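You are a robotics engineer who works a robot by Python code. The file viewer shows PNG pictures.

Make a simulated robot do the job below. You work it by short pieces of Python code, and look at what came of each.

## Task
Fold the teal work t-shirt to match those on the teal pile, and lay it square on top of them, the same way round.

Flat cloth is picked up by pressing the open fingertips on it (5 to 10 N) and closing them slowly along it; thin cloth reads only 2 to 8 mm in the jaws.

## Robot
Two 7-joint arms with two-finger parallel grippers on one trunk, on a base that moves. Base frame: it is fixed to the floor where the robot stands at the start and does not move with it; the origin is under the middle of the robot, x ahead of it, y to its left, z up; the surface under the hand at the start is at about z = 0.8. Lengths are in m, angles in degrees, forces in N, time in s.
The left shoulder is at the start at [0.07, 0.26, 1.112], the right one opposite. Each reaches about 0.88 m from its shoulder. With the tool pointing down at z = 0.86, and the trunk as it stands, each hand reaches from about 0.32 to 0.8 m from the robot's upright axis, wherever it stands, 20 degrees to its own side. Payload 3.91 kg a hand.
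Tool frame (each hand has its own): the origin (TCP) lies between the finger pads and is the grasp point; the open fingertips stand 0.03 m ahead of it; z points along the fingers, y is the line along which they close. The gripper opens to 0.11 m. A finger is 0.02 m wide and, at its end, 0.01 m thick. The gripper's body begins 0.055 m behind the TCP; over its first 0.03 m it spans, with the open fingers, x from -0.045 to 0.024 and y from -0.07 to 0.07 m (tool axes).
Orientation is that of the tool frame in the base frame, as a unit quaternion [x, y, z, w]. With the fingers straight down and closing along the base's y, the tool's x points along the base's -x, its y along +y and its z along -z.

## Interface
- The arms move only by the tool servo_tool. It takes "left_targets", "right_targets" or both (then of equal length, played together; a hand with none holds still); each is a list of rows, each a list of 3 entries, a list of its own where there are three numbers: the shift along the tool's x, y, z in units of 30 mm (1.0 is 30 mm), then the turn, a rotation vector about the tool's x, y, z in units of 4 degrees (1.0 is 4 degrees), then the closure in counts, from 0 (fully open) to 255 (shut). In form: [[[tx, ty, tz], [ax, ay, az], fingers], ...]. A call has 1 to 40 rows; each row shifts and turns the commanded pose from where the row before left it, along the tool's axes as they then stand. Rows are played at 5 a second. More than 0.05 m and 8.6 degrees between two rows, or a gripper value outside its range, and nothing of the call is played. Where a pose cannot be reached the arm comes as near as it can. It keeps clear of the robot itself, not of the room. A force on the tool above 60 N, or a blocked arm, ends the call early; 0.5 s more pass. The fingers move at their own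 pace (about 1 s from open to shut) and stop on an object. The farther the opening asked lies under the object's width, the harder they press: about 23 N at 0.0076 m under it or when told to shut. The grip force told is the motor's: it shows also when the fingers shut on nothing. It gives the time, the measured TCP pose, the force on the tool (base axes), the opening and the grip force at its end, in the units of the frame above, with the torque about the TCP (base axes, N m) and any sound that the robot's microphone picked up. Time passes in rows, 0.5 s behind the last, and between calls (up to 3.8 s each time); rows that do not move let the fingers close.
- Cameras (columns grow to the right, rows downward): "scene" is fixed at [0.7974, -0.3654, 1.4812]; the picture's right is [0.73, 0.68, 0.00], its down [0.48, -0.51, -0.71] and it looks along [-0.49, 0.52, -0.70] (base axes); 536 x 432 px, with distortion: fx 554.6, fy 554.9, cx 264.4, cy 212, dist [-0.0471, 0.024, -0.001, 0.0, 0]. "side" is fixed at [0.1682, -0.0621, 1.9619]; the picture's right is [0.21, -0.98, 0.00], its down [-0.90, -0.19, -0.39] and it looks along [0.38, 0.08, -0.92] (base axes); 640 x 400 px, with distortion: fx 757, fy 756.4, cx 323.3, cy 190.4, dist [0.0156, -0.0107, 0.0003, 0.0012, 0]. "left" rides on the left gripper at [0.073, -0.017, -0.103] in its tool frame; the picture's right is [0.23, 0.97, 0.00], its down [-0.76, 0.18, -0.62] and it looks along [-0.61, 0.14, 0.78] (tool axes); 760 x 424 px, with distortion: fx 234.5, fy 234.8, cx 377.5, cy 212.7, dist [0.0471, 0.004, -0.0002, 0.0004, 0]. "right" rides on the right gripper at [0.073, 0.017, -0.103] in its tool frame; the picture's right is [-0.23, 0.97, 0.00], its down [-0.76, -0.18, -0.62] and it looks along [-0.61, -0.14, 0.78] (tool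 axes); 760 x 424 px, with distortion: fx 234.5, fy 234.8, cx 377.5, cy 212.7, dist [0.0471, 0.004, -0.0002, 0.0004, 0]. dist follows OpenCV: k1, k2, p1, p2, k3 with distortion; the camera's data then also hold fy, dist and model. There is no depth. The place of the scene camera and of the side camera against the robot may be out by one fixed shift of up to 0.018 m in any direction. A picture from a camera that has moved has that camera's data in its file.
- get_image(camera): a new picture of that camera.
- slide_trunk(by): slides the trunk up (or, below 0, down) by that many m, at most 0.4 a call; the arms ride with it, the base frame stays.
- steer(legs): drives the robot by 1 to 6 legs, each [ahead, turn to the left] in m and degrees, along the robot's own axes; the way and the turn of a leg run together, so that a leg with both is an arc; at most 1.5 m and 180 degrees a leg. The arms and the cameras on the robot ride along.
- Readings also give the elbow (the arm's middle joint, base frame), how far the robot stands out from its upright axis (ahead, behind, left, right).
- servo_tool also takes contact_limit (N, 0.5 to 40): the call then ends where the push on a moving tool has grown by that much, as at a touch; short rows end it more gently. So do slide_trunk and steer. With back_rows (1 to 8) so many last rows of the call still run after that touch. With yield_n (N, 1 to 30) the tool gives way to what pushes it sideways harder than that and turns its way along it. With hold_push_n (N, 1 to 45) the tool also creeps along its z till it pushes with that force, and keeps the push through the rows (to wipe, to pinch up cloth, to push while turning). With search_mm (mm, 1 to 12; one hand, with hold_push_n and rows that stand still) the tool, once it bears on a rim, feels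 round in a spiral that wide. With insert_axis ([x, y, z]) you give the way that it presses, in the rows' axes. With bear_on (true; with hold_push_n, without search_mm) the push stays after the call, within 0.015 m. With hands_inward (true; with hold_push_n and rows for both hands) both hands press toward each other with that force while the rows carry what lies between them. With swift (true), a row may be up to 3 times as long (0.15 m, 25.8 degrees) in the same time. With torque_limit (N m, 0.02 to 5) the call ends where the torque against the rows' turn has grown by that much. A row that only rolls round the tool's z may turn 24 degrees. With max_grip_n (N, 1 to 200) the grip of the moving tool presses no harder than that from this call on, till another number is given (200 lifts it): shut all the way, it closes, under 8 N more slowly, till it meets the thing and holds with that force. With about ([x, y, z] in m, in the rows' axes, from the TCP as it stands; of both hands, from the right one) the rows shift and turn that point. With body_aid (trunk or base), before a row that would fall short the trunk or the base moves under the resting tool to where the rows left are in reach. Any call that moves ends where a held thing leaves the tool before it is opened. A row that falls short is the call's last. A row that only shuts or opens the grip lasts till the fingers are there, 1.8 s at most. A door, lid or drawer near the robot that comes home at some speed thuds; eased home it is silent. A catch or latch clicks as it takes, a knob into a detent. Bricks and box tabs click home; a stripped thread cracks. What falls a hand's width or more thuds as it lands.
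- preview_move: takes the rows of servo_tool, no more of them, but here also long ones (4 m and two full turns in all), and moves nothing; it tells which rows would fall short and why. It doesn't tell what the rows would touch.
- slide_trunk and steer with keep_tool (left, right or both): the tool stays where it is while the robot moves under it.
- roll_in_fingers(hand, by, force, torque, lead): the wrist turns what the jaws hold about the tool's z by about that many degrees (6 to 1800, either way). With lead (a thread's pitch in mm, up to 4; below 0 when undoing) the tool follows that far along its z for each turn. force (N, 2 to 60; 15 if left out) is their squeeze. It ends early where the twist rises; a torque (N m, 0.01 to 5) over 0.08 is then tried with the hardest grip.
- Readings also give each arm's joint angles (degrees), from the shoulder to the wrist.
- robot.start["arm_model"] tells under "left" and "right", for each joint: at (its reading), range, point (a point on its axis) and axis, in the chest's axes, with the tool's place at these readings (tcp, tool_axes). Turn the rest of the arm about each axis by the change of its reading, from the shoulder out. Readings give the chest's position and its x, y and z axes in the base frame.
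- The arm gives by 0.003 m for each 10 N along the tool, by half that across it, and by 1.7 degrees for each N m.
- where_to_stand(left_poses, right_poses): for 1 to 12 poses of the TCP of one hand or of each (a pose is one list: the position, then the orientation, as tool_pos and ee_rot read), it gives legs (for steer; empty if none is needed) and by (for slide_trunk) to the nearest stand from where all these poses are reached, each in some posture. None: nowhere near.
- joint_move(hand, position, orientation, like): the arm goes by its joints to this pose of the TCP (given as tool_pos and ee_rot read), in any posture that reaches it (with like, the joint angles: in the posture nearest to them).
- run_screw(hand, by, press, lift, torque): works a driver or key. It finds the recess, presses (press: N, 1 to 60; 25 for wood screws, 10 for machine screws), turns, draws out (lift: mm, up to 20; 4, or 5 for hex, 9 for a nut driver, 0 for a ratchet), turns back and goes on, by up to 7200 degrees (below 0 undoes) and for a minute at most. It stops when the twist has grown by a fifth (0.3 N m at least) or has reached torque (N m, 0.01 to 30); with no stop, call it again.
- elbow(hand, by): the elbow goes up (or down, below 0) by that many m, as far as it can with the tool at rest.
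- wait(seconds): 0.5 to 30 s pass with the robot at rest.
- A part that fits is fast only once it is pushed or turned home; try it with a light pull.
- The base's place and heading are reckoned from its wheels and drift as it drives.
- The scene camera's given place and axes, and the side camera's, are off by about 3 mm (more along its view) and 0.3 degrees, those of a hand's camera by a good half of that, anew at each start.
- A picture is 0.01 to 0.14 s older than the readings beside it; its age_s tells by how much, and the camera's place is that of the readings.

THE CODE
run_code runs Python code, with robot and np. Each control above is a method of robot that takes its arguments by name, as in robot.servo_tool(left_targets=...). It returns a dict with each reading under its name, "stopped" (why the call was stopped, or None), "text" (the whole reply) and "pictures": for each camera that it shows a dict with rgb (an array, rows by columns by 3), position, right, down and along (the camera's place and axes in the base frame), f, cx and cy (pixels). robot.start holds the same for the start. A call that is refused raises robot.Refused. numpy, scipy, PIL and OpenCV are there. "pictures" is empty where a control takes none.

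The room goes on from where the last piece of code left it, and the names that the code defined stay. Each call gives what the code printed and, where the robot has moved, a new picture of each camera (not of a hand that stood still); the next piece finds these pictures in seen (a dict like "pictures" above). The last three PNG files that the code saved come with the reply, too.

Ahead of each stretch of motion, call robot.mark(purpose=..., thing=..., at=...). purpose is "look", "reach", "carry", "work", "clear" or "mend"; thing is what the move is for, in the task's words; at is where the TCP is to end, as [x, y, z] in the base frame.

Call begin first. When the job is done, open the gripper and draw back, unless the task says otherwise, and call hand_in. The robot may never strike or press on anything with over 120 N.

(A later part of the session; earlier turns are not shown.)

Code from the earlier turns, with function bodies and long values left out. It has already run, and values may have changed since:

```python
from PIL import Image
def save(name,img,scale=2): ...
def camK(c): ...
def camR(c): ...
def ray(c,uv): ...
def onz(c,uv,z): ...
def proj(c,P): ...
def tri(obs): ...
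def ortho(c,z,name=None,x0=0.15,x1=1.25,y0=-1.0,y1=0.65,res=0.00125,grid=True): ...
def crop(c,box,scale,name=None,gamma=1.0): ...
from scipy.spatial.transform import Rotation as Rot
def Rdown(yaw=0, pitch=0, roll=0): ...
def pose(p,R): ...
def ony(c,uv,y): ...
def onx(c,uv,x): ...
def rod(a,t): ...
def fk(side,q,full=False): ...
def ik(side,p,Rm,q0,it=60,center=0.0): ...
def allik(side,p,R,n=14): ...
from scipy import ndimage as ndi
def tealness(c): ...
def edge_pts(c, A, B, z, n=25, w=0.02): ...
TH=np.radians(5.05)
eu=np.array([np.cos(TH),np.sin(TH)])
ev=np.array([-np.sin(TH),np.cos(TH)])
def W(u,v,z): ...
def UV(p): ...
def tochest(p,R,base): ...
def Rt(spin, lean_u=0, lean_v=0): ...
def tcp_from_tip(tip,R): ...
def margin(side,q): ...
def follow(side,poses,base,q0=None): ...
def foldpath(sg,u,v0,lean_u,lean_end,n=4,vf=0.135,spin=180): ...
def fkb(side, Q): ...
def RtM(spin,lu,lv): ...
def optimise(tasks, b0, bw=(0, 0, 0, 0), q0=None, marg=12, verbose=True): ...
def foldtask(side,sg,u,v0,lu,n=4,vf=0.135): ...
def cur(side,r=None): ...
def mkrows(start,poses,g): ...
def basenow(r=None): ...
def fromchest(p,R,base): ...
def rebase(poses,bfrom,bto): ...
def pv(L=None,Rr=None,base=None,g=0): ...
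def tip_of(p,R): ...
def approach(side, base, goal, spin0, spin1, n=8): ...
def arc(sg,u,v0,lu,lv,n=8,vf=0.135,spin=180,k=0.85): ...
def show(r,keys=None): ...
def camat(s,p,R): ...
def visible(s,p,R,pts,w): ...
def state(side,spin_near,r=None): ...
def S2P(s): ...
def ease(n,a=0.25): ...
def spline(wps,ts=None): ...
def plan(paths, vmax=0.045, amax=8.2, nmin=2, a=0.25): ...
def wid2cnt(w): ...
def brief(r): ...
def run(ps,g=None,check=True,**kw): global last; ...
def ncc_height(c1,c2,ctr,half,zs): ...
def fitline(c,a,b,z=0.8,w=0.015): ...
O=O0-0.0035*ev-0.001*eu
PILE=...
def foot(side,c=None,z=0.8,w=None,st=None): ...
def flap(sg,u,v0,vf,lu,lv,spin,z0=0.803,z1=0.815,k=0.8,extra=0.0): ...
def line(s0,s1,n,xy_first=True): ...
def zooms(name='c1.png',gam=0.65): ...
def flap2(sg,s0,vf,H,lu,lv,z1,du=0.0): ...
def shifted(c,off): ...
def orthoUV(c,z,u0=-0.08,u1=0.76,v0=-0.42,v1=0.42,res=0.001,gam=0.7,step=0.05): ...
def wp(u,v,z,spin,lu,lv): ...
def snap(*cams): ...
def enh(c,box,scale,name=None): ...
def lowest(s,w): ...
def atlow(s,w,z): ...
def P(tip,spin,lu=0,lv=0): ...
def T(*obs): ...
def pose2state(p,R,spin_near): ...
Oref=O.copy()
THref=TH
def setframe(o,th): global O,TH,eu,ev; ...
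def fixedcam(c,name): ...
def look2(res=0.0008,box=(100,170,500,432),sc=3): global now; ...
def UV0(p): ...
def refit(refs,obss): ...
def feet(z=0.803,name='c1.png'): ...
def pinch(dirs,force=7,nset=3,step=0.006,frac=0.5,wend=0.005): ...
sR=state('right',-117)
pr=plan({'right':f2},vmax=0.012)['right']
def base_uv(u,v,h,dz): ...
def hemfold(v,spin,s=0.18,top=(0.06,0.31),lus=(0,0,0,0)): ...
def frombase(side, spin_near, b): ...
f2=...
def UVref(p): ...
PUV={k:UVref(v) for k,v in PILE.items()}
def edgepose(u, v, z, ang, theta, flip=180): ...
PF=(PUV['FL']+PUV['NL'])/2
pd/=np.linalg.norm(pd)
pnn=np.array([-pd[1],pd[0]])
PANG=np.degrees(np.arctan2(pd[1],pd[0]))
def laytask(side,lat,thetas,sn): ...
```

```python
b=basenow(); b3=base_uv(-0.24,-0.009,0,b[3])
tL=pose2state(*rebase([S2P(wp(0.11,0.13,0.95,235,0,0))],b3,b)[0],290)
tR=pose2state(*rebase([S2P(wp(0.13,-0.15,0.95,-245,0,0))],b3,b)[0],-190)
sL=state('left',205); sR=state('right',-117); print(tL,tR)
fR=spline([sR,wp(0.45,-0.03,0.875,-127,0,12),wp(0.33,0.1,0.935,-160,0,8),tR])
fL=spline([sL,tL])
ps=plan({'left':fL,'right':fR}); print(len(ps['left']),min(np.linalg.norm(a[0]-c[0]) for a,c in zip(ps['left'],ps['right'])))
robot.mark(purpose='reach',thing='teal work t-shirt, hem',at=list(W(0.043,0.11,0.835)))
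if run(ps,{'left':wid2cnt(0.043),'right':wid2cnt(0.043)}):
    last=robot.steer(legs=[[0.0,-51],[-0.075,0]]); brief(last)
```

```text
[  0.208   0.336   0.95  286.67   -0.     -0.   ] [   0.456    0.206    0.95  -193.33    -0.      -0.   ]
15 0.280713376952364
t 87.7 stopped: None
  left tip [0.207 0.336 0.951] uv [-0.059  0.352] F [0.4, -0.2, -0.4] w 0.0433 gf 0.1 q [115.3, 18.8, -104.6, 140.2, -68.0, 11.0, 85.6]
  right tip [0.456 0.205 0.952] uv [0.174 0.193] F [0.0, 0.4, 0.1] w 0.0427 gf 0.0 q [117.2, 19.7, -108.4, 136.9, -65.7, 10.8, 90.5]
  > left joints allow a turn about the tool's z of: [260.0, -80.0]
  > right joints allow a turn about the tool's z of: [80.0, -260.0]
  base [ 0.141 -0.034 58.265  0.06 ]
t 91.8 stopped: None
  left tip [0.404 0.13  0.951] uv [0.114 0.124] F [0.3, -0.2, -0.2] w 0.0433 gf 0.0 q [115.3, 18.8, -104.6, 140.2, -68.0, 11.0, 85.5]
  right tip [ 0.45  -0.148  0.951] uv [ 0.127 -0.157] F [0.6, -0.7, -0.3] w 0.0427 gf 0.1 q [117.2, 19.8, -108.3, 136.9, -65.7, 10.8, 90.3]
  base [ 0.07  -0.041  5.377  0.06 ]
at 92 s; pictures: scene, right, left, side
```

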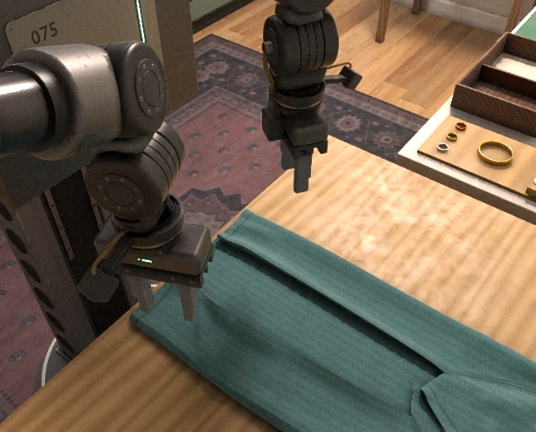

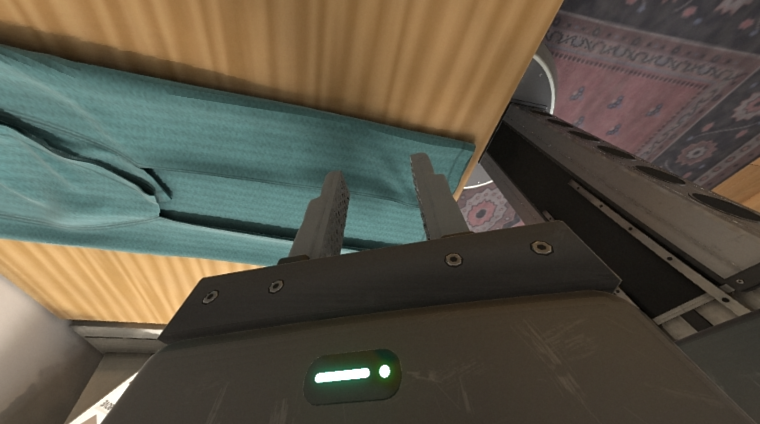

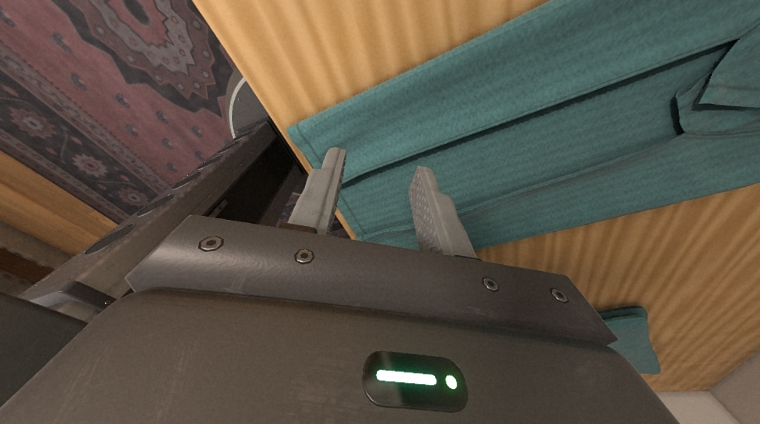

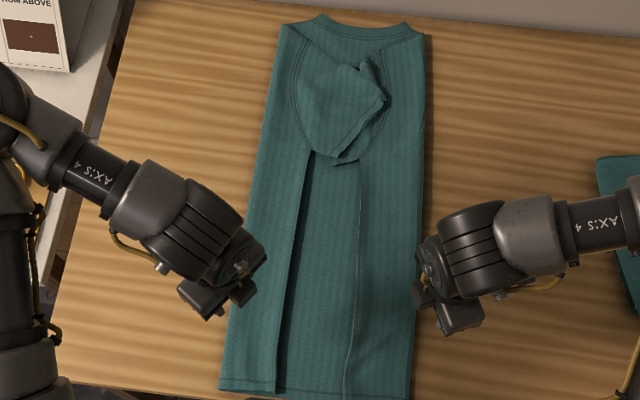

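```python
P10=dict(seen)
cs=fixedcam(seen['side'],'side'); sc=fixedcam(seen['scene'],'scene')
def tedge(c,u=-0.013,vs=(-0.4,0.4),n=40):
    # table's near edge: wood (bright orange) to anything else
    im=c['rgb'].astype(float); Tn=ndi.gaussian_filter(im[...,0]-im[...,2],0.6); out=[]
    for v in np.linspace(*vs,n):
        s=np.linspace(-0.022,0.022,89); uv=proj(c,np.array([W(u+a,v,0.7995) for a in s]))
        if uv.min()<1 or uv[:,0].max()>Tn.shape[1]-2 or uv[:,1].max()>Tn.shape[0]-2: continue
        val=ndi.map_coordinates(Tn,[uv[:,1],uv[:,0]],order=1); g=np.gradient(ndi.gaussian_filter1d(val,1.5))
        if val[-10:].mean()>55 and val[:10].mean()<38: out.append((u+s[np.argmax(g)],v))
    return np.array(out)
for nm,c in (('left',seen['left']),('right',seen['right']),('side',cs),('scene',sc)):
    q=tedge(c); print(nm,'table edge',q[::max(1,len(q)//6)].tolist() if len(q) else None)
    for lab,v in (('L',0.152),('R',-0.133)):
        q=fitline(c,(0.03,v),(0.45,v),0.807,0.02)
        if q is not None: print('   ',lab,len(q),q[[0,len(q)//2,-1]].round(3).tolist())
a=orthoUV(seen['left'],0.806,-0.05,0.72,-0.2,0.22,0.0009); b=orthoUV(seen['right'],0.806,-0.05,0.72,-0.2,0.22,0.0009); c_=orthoUV(cs,0.806,-0.05,0.72,-0.2,0.22,0.0009)
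Image.fromarray(np.hstack([a,c_,b])).save('c1.png')
```

```text
left table edge [[-0.005499999999999996, 0.15384615384615385], [-0.004999999999999999, 0.1743589743589743], [-0.004499999999999999, 0.19487179487179485], [-0.003999999999999998, 0.2153846153846154], [-0.003999999999999998, 0.23589743589743584], [-0.003499999999999998, 0.2564102564102564]]
    L 11 [[0.03, 0.149], [0.118, 0.147], [0.205, 0.147]]
    R 16 [[0.188, -0.149], [0.327, -0.151], [0.45, -0.151]]
right table edge [[-0.014499999999999997, -0.25641025641025644], [-0.013999999999999997, -0.23589743589743592], [-0.013999999999999997, -0.2153846153846154], [-0.013499999999999996, -0.1948717948717949], [-0.013499999999999996, -0.17435897435897438], [-0.013, -0.15384615384615385]]
    L 10 [[0.293, 0.158], [0.38, 0.148], [0.45, 0.15]]
    R 25 [[0.03, -0.149], [0.24, -0.133], [0.45, -0.137]]
side table edge [[-0.005499999999999996, 0.37948717948717947]]
    L 19 [[0.03, 0.149], [0.292, 0.152], [0.45, 0.152]]
    R 22 [[0.03, -0.143], [0.275, -0.139], [0.45, -0.143]]
scene table edge [[-0.011999999999999999, -0.317948717948718], [-0.011999999999999999, -0.27692307692307694], [-0.013, -0.23589743589743592], [-0.013499999999999996, -0.1948717948717949], [-0.014499999999999997, -0.15384615384615385], [-0.010999999999999998, 0.3589743589743589]]
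    L 25 [[0.03, 0.15], [0.24, 0.156], [0.45, 0.158]]
    R 13 [[0.03, -0.146], [0.135, -0.145], [0.24, -0.146]]
at 92 s; pictures: c1.png
```

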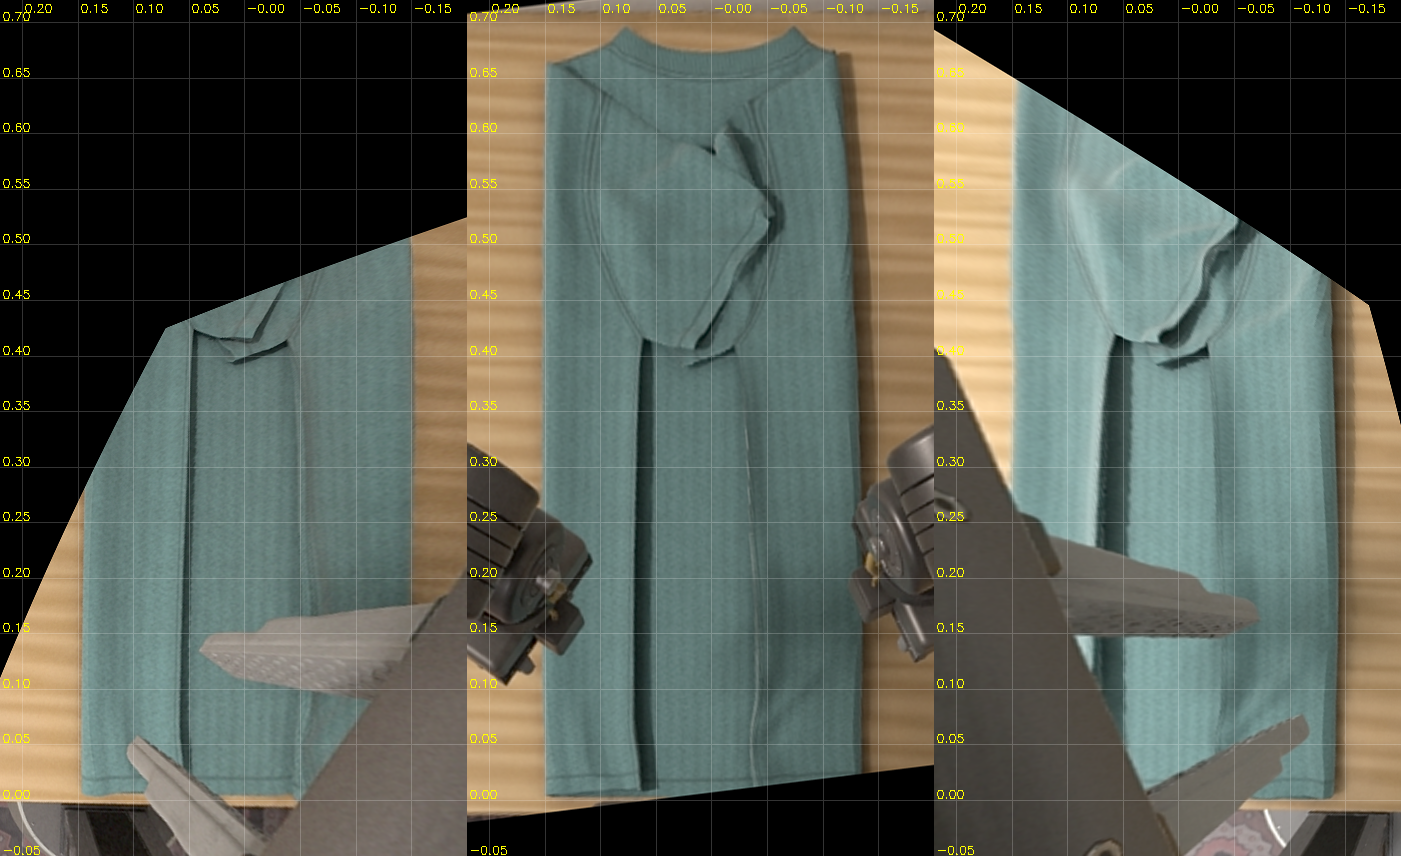

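```python
setframe(O+0.003*eu+0.0*ev,TH-np.radians(1.0))
sL=state('left',235); sR=state('right',-245)
gL=wp(0.046,0.108,0.835,270,0,0); gR=wp(0.046,-0.092,0.835,-270,0,0)
ps=plan({'left':spline([sL,wp(0.07,0.112,0.885,258,0,0),gL]),'right':spline([sR,wp(0.075,-0.11,0.885,-262,0,0),gR])},vmax=0.035)
robot.mark(purpose='reach',thing='teal work t-shirt, hem',at=list(ps['left'][-1][0]))
if run(ps): n_=feet(0.808)
```

```text
t 93.4 stopped: None
  left tip [0.342 0.105 0.836] uv [0.044 0.108] F [0.1, 0.3, 0.0] w 0.0433 gf 0.0 q [116.3, -8.2, -139.3, 143.3, -34.4, -18.3, 129.5]
  right tip [ 0.362 -0.093  0.836] uv [ 0.044 -0.092] F [0.7, -0.4, -0.2] w 0.0427 gf 0.0 q [100.7, -1.8, -115.0, 139.5, -65.1, -11.5, 136.0]
  > left joints allow a turn about the tool's z of: [300.0, -40.0]
  > right joints allow a turn about the tool's z of: [30.0, -310.0]
  base [ 0.068 -0.042  5.382  0.059]
at 93 s; pictures: scene, right, left, side, c1.png
```

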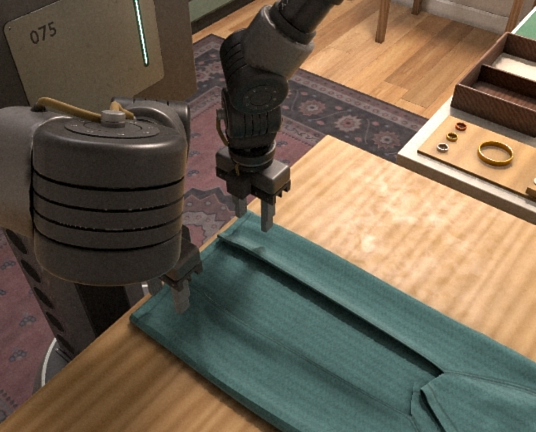

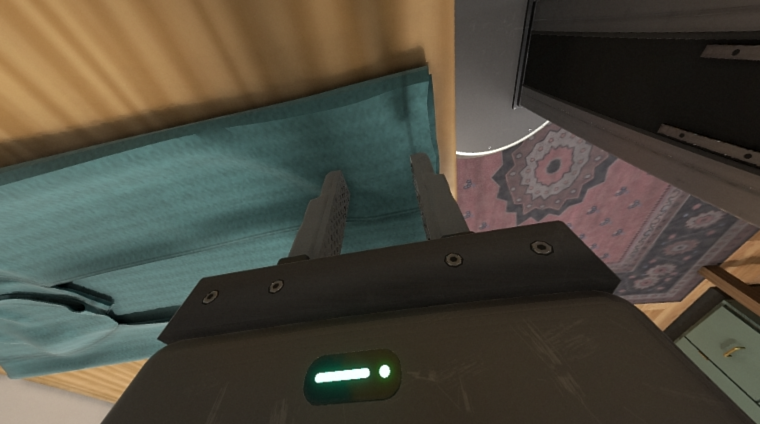

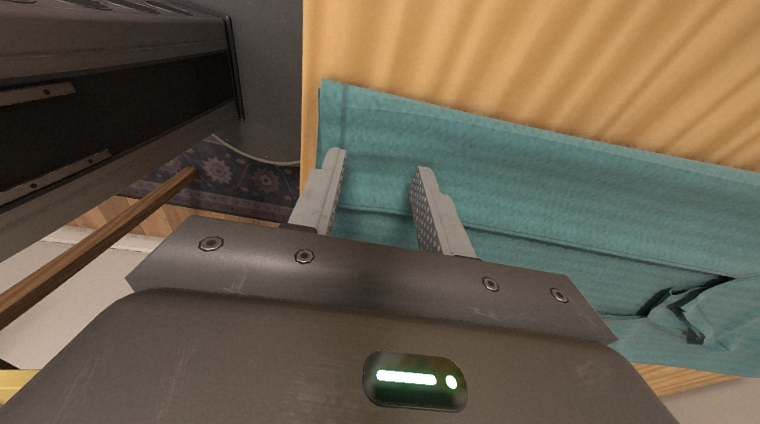

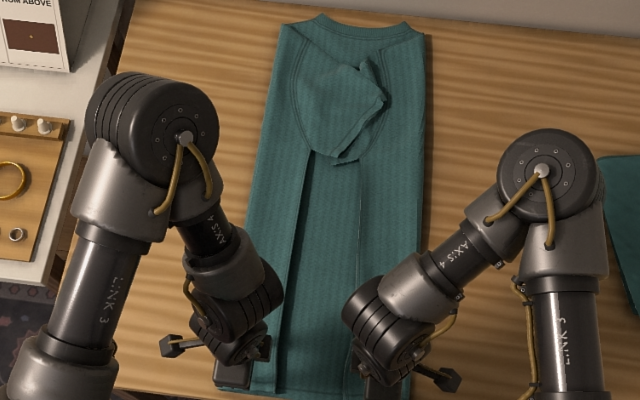

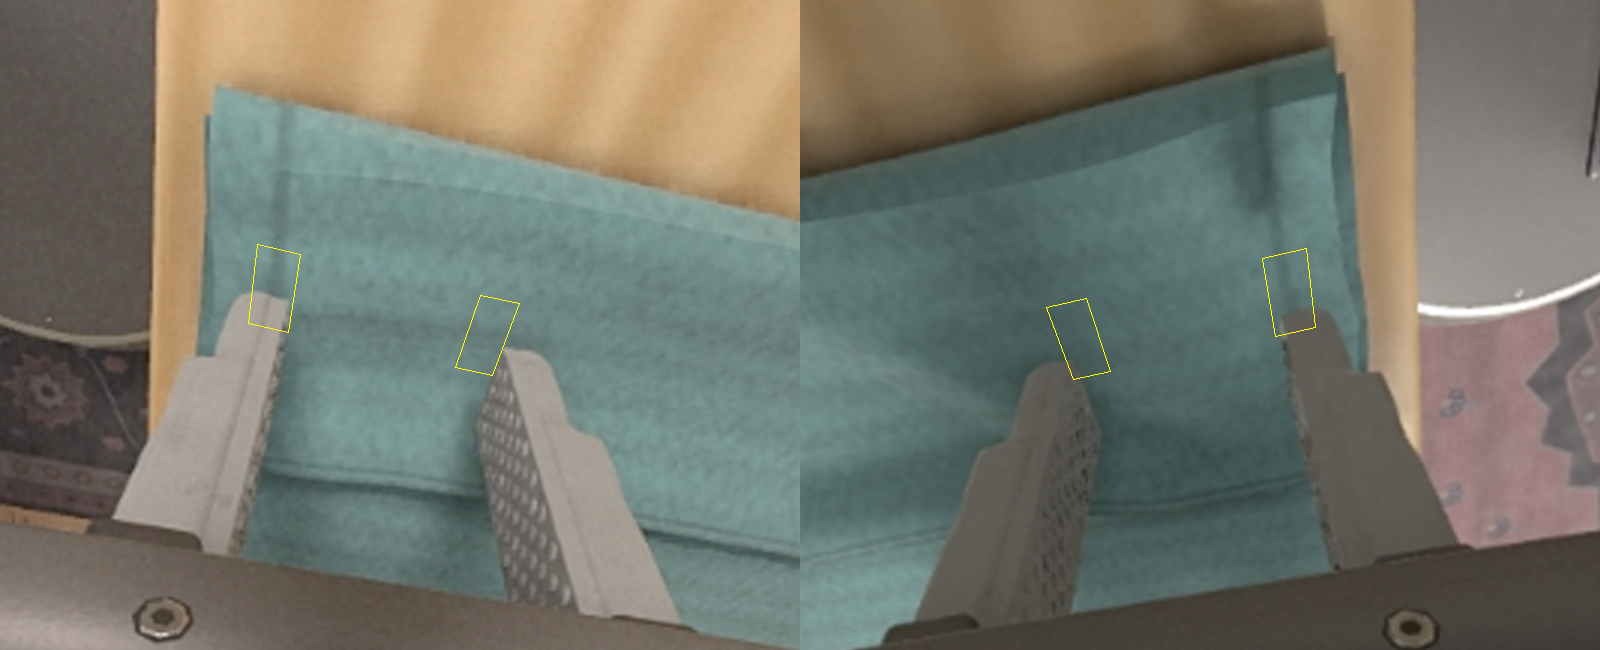

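```python
sL=state('left',270); sR=state('right',-270)
gL=wp(0.045,0.108,0.8072,270,0,0); gR=wp(0.045,-0.092,0.8072,-270,0,0)
if run({'left':line(sL,gL,4),'right':line(sR,gR,4)}):
    robot.mark(purpose='work',thing='teal work t-shirt, pinch the hem',at=list(cur('left')[0]+np.r_[eu*0.017,0]))
    pinch({'left':eu,'right':eu},force=8,nset=4,wend=0.009)
```

```text
t 94.7 stopped: None
  left tip [0.344 0.106 0.807] uv [0.046 0.108] F [0.2, -0.2, 0.6] w 0.0433 gf 0.1 q [107.2, -4.6, -136.3, 140.6, -43.6, -21.0, 129.2]
  right tip [ 0.363 -0.093  0.807] uv [ 0.045 -0.092] F [0.3, -0.1, 0.4] w 0.0428 gf 0.0 q [96.2, -2.1, -118.3, 136.6, -65.3, -15.7, 133.8]
  > left joints allow a turn about the tool's z of: [300.0, -40.0]
  > right joints allow a turn about the tool's z of: [40.0, -300.0]
  base [ 0.068 -0.041  5.377  0.06 ]
t 97.4 stopped: None
  left tip [0.359 0.108 0.804] uv [0.061 0.109] F [-2.3, -0.2, 8.4] w 0.0056 gf 4.9 q [106.9, -2.0, -136.4, 138.1, -43.4, -19.1, 124.9]
  right tip [ 0.379 -0.091  0.805] uv [ 0.061 -0.091] F [-1.7, -0.2, 7.9] w 0.0028 gf 23.2 q [95.9, 0.2, -118.1, 133.5, -64.9, -14.3, 128.7]
  > left joints allow a turn about the tool's z of: [300.0, -40.0]
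  > right joints allow a turn about the tool's z of: [40.0, -300.0]
  base [ 0.067 -0.041  5.377  0.06 ]
at 97 s; pictures: scene, right, left, side
```

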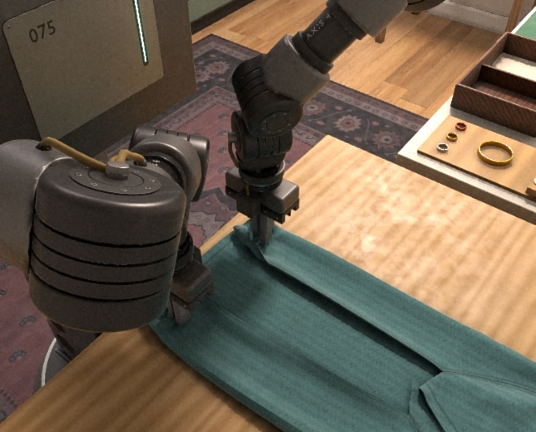

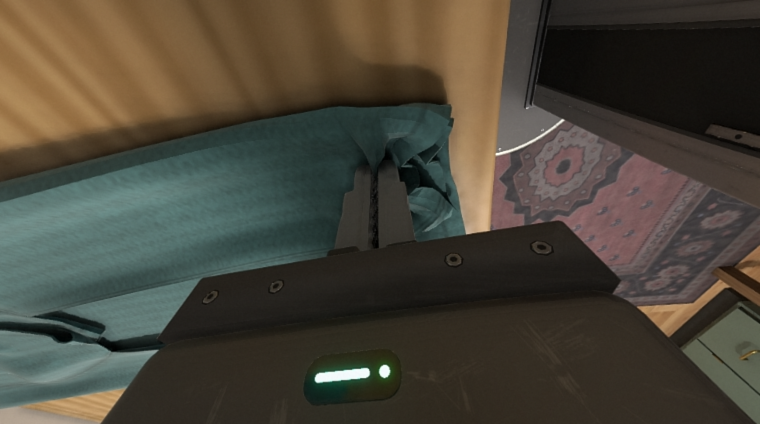

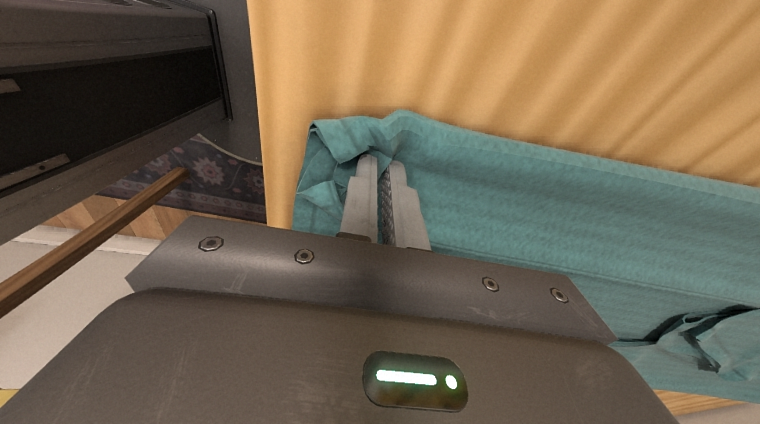

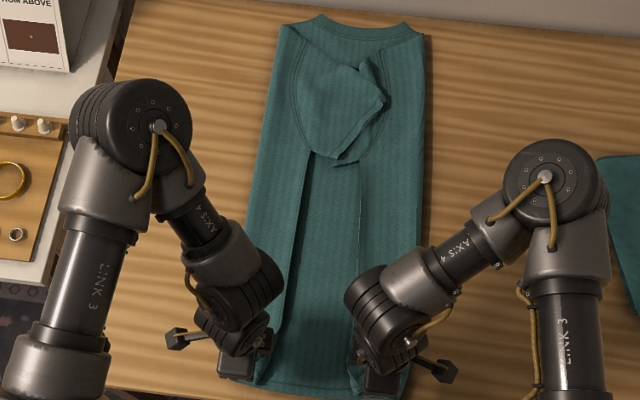

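```python
P11=dict(seen)
sL=state('left',270); sR=state('right',-270)
ps=plan({'left':spline([sL,wp(0.058,0.109,0.855,270,-5,0)]),'right':spline([sR,wp(0.058,-0.091,0.855,-270,-5,0)])},vmax=0.015)
robot.mark(purpose='work',thing='teal work t-shirt, fold hem to collar',at=list(W(0.42,0.109,0.86)))
if run(ps):
    now=snap('left','right','scene','side')
    Image.fromarray(np.hstack([enh(now['left'],(250,60,500,260),3),enh(now['right'],(270,60,520,260),3)])).save('c1.png')
    enh(now['scene'],(110,180,340,380),5,'c2.png')
```

```text
t 99.4 stopped: None
  left tip [0.358 0.109 0.853] uv [0.06  0.109] F [0.4, -0.2, -0.3] w 0.0025 gf 23.4 q [110.5, 5.6, -125.6, 139.9, -50.0, -6.0, 124.1]
  right tip [ 0.377 -0.091  0.853] uv [ 0.059 -0.091] F [0.8, 0.1, -0.7] w 0.0026 gf 23.2 q [102.2, 3.7, -112.5, 135.4, -63.2, -2.5, 127.4]
  > left joints allow a turn about the tool's z of: [290.0, -50.0]
  > right joints allow a turn about the tool's z of: [40.0, -300.0]
  base [ 0.068 -0.041  5.377  0.06 ]
at 99 s; pictures: scene, right, left, side, c1.png, c2.png
```

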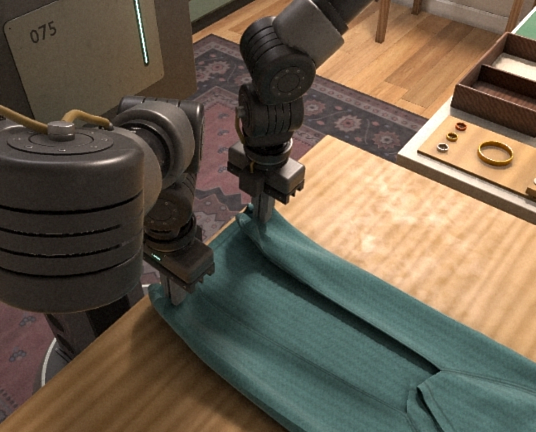

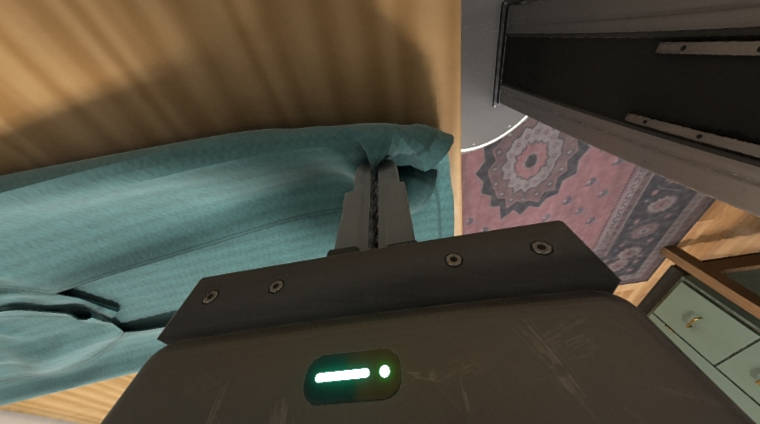

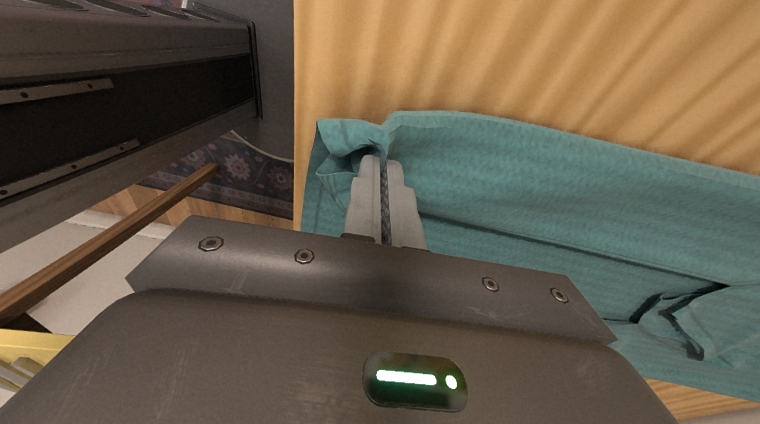

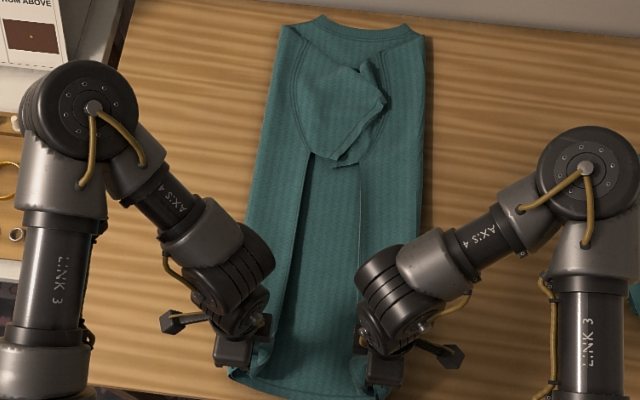

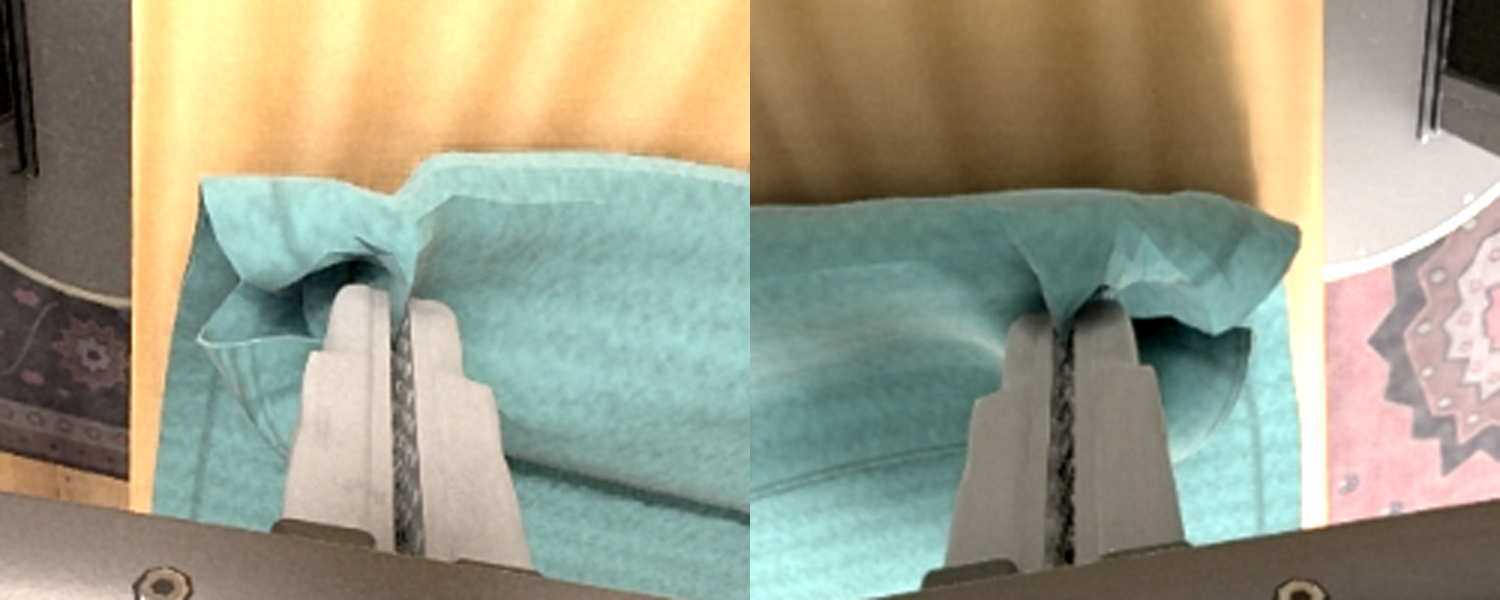

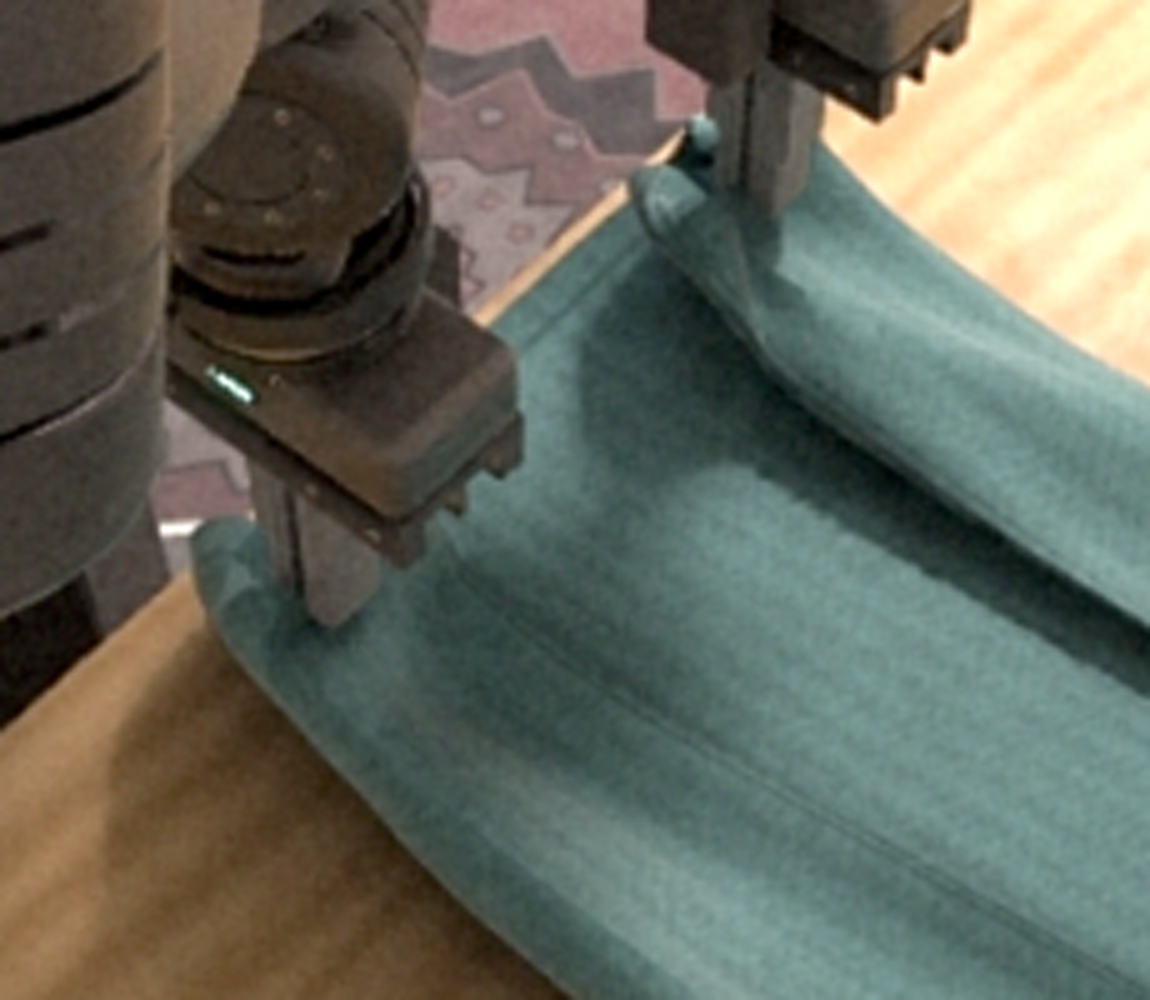

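```python
sL=state('left',270); sR=state('right',-270)
dL=wp(0.061,0.111,0.8085,270,0,0); dR=wp(0.061,-0.094,0.8085,-270,0,0)
ps=plan({'left':spline([sL,dL]),'right':spline([sR,dR])},vmax=0.016); g=[255]*len(ps['left'])
for w in (0.014,0.024,0.034,0.043):
    ps['left'].append(S2P(wp(0.063-w/2,0.111,0.8078,270,0,0))); ps['right'].append(S2P(wp(0.063-w/2,-0.094,0.8078,-270,0,0))); g.append(wid2cnt(w))
sl=wp(0.0415,0.111,0.8078,270,0,0); sr=wp(0.0415,-0.094,0.8078,-270,0,0)
gL=wp(0.015,0.139,0.835,180,-15,0); gR=wp(0.015,-0.124,0.835,-180,-15,0)
q=plan({'left':spline([sl,wp(0.04,0.113,0.838,264,-3,0),wp(0.028,0.128,0.847,225,-12,0),gL]),'right':spline([sr,wp(0.04,-0.096,0.838,-264,-3,0),wp(0.028,-0.112,0.847,-225,-12,0),gR])})
for s in ps: ps[s]+=[ps[s][-1]]+q[s]
g+=[wid2cnt(0.043)]*(len(q['left'])+1); print(len(g))
robot.mark(purpose='mend',thing='teal work t-shirt, grip the hem anew at its side folds',at=list(ps['left'][-1][0]))
if run(ps,{'left':g,'right':g}): n_=feet(0.803)
```

```text
24
t 104.6 stopped: None
  left tip [0.31  0.133 0.835] uv [0.015 0.138] F [0.4, -0.1, -0.2] w 0.0434 gf 0.1 q [102.3, 13.6, -124.0, 141.3, -52.8, -2.0, 29.0]
  right tip [ 0.336 -0.128  0.835] uv [ 0.015 -0.124] F [0.4, 0.0, -0.3] w 0.043 gf 0.1 q [95.1, 11.0, -112.1, 137.9, -63.1, 0.7, 33.0]
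  > left joints allow a turn about the tool's z of: [200.0, -140.0]
  > right joints allow a turn about the tool's z of: [140.0, -200.0]
  base [ 0.068 -0.041  5.377  0.06 ]
at 105 s; pictures: scene, right, left, side, c1.png
```

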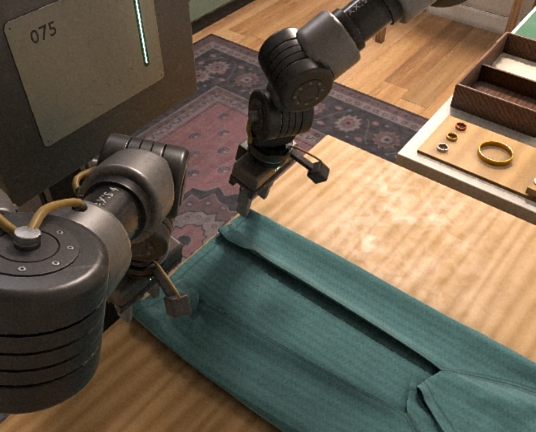

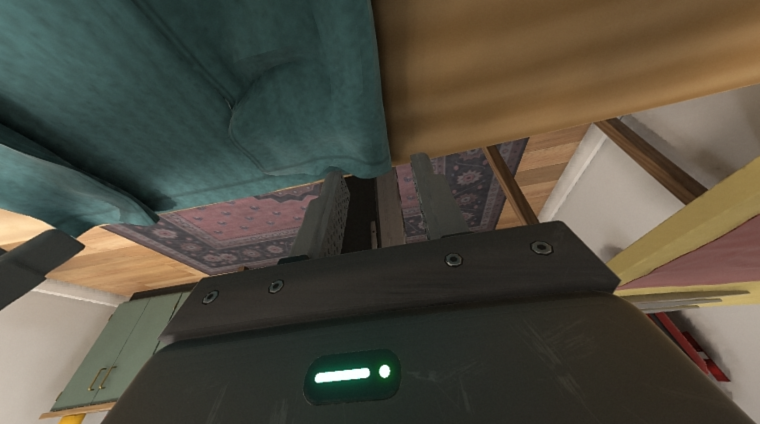

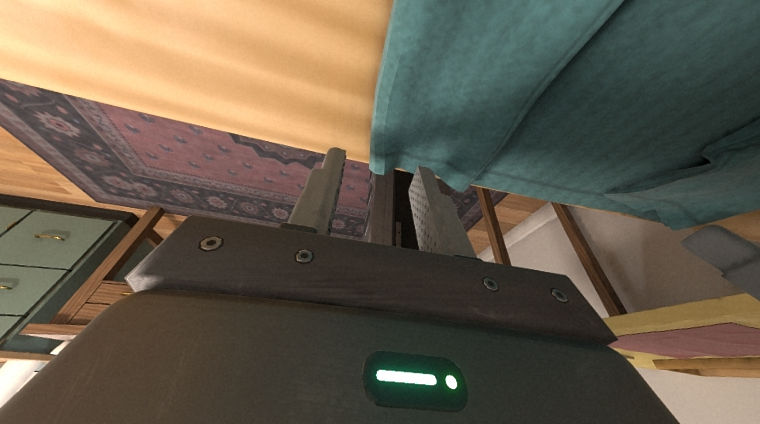

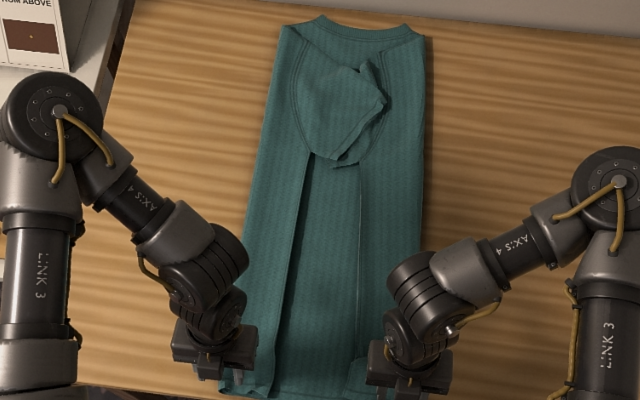

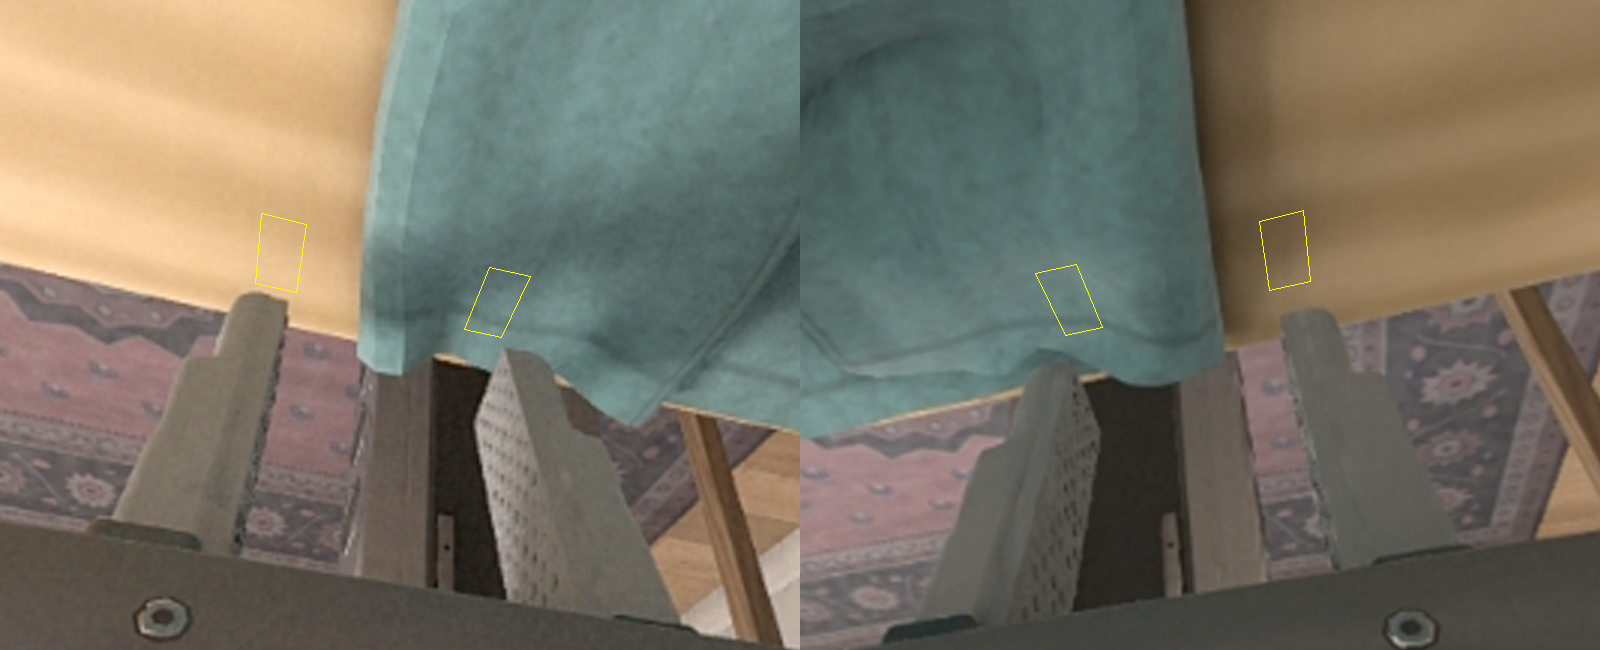

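```python
sL=state('left',180); sR=state('right',-180)
gL=wp(0.016,0.137,0.8075,180,-15,-4); gR=wp(0.016,-0.122,0.8075,-180,-15,4)
robot.mark(purpose='reach',thing='teal work t-shirt, hem corners',at=list(S2P(gL)[0]))
if run({'left':line(sL,gL,4),'right':line(sR,gR,4)}):
    robot.mark(purpose='work',thing='teal work t-shirt, pinch the hem corners',at=list(cur('left')[0]-np.r_[ev*0.016,0]))
    pinch({'left':-ev,'right':ev},force=6,nset=4,frac=0.45,wend=0.007)
```

```text
t 105.8 stopped: None
  left tip [0.311 0.132 0.807] uv [0.016 0.138] F [0.4, 0.2, 0.0] w 0.0434 gf 0.1 q [97.0, 17.3, -125.5, 139.6, -51.8, -7.9, 22.2]
  right tip [ 0.337 -0.126  0.808] uv [ 0.017 -0.122] F [0.3, 0.2, 0.0] w 0.043 gf 0.0 q [90.4, 13.8, -113.8, 136.5, -62.2, -5.6, 27.0]
  > left joints allow a turn about the tool's z of: [190.0, -150.0]
  > right joints allow a turn about the tool's z of: [140.0, -200.0]
  base [ 0.069 -0.041  5.377  0.06 ]
t 108.4 stopped: None
  left tip [0.312 0.116 0.806] uv [0.015 0.121] F [0.4, 1.6, 6.3] w 0.006 gf 5.8 q [96.5, 14.6, -124.3, 138.2, -51.9, -7.2, 24.0]
  right tip [ 0.335 -0.11   0.806] uv [ 0.016 -0.106] F [0.4, -1.2, 6.5] w 0.0036 gf 22.8 q [89.9, 11.1, -113.0, 134.8, -62.4, -5.2, 28.2]
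  > left joints allow a turn about the tool's z of: [190.0, -150.0]
  > right joints allow a turn about the tool's z of: [140.0, -200.0]
  base [ 0.068 -0.041  5.382  0.06 ]
at 108 s; pictures: scene, right, left, side
```

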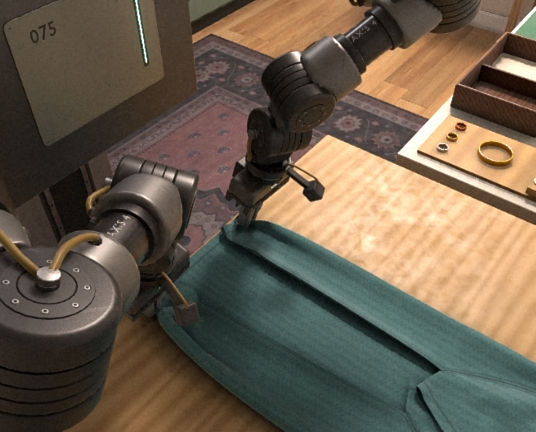

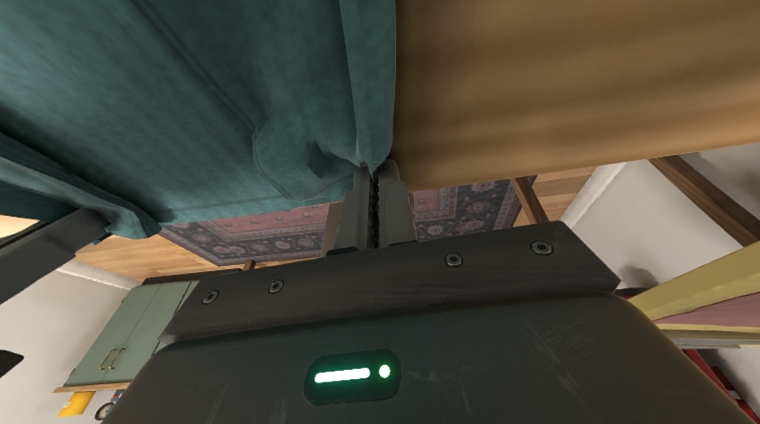

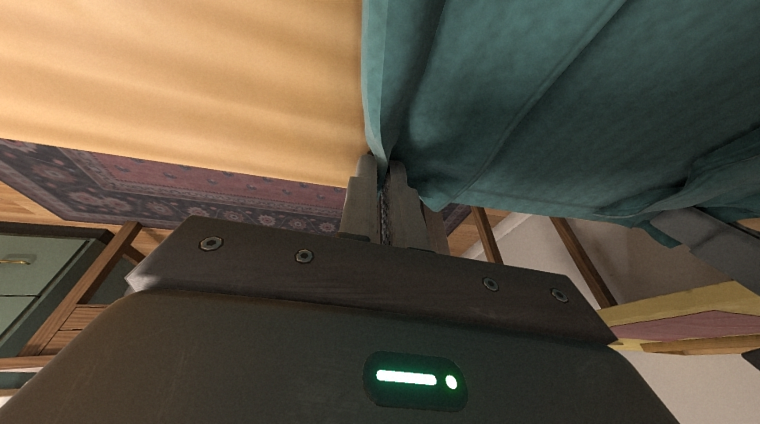

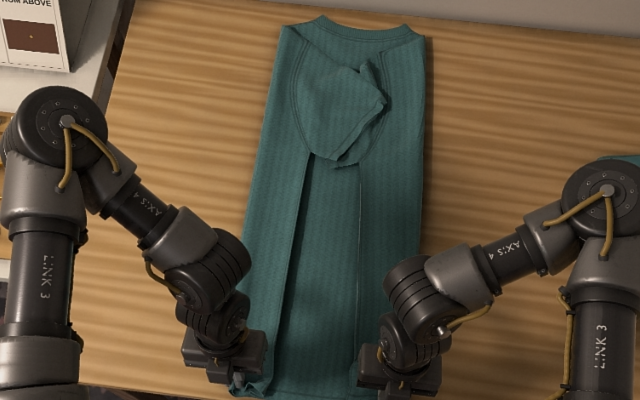

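```python
sL=state('left',180); sR=state('right',-180)
VL,VR=0.123,-0.108
ps=plan({'left':spline([sL,wp(0.016,VL,0.93,180,-20,0)]),'right':spline([sR,wp(0.016,VR,0.93,-180,-20,0)])},vmax=0.025)
robot.mark(purpose='work',thing='teal work t-shirt, fold hem to collar',at=list(W(0.44,VL,0.86)))
if run(ps):
    now=snap('scene','side'); enh(now['scene'],(80,100,480,432),3,'c2.png')
```

```text
t 110.4 stopped: None
  left tip [0.312 0.118 0.929] uv [0.016 0.123] F [0.0, -0.3, -0.3] w 0.005 gf 4.1 q [115.1, 16.7, -114.5, 142.3, -50.5, 19.1, 33.2]
  right tip [ 0.336 -0.111  0.928] uv [ 0.017 -0.108] F [0.7, -0.2, -0.7] w 0.0036 gf 23.3 q [106.4, 12.7, -102.0, 137.8, -61.1, 21.2, 36.5]
  > left joints allow a turn about the tool's z of: [200.0, -140.0]
  > right joints allow a turn about the tool's z of: [130.0, -210.0]
  base [ 0.068 -0.042  5.377  0.059]
at 111 s; pictures: scene, right, left, side, c2.png
```

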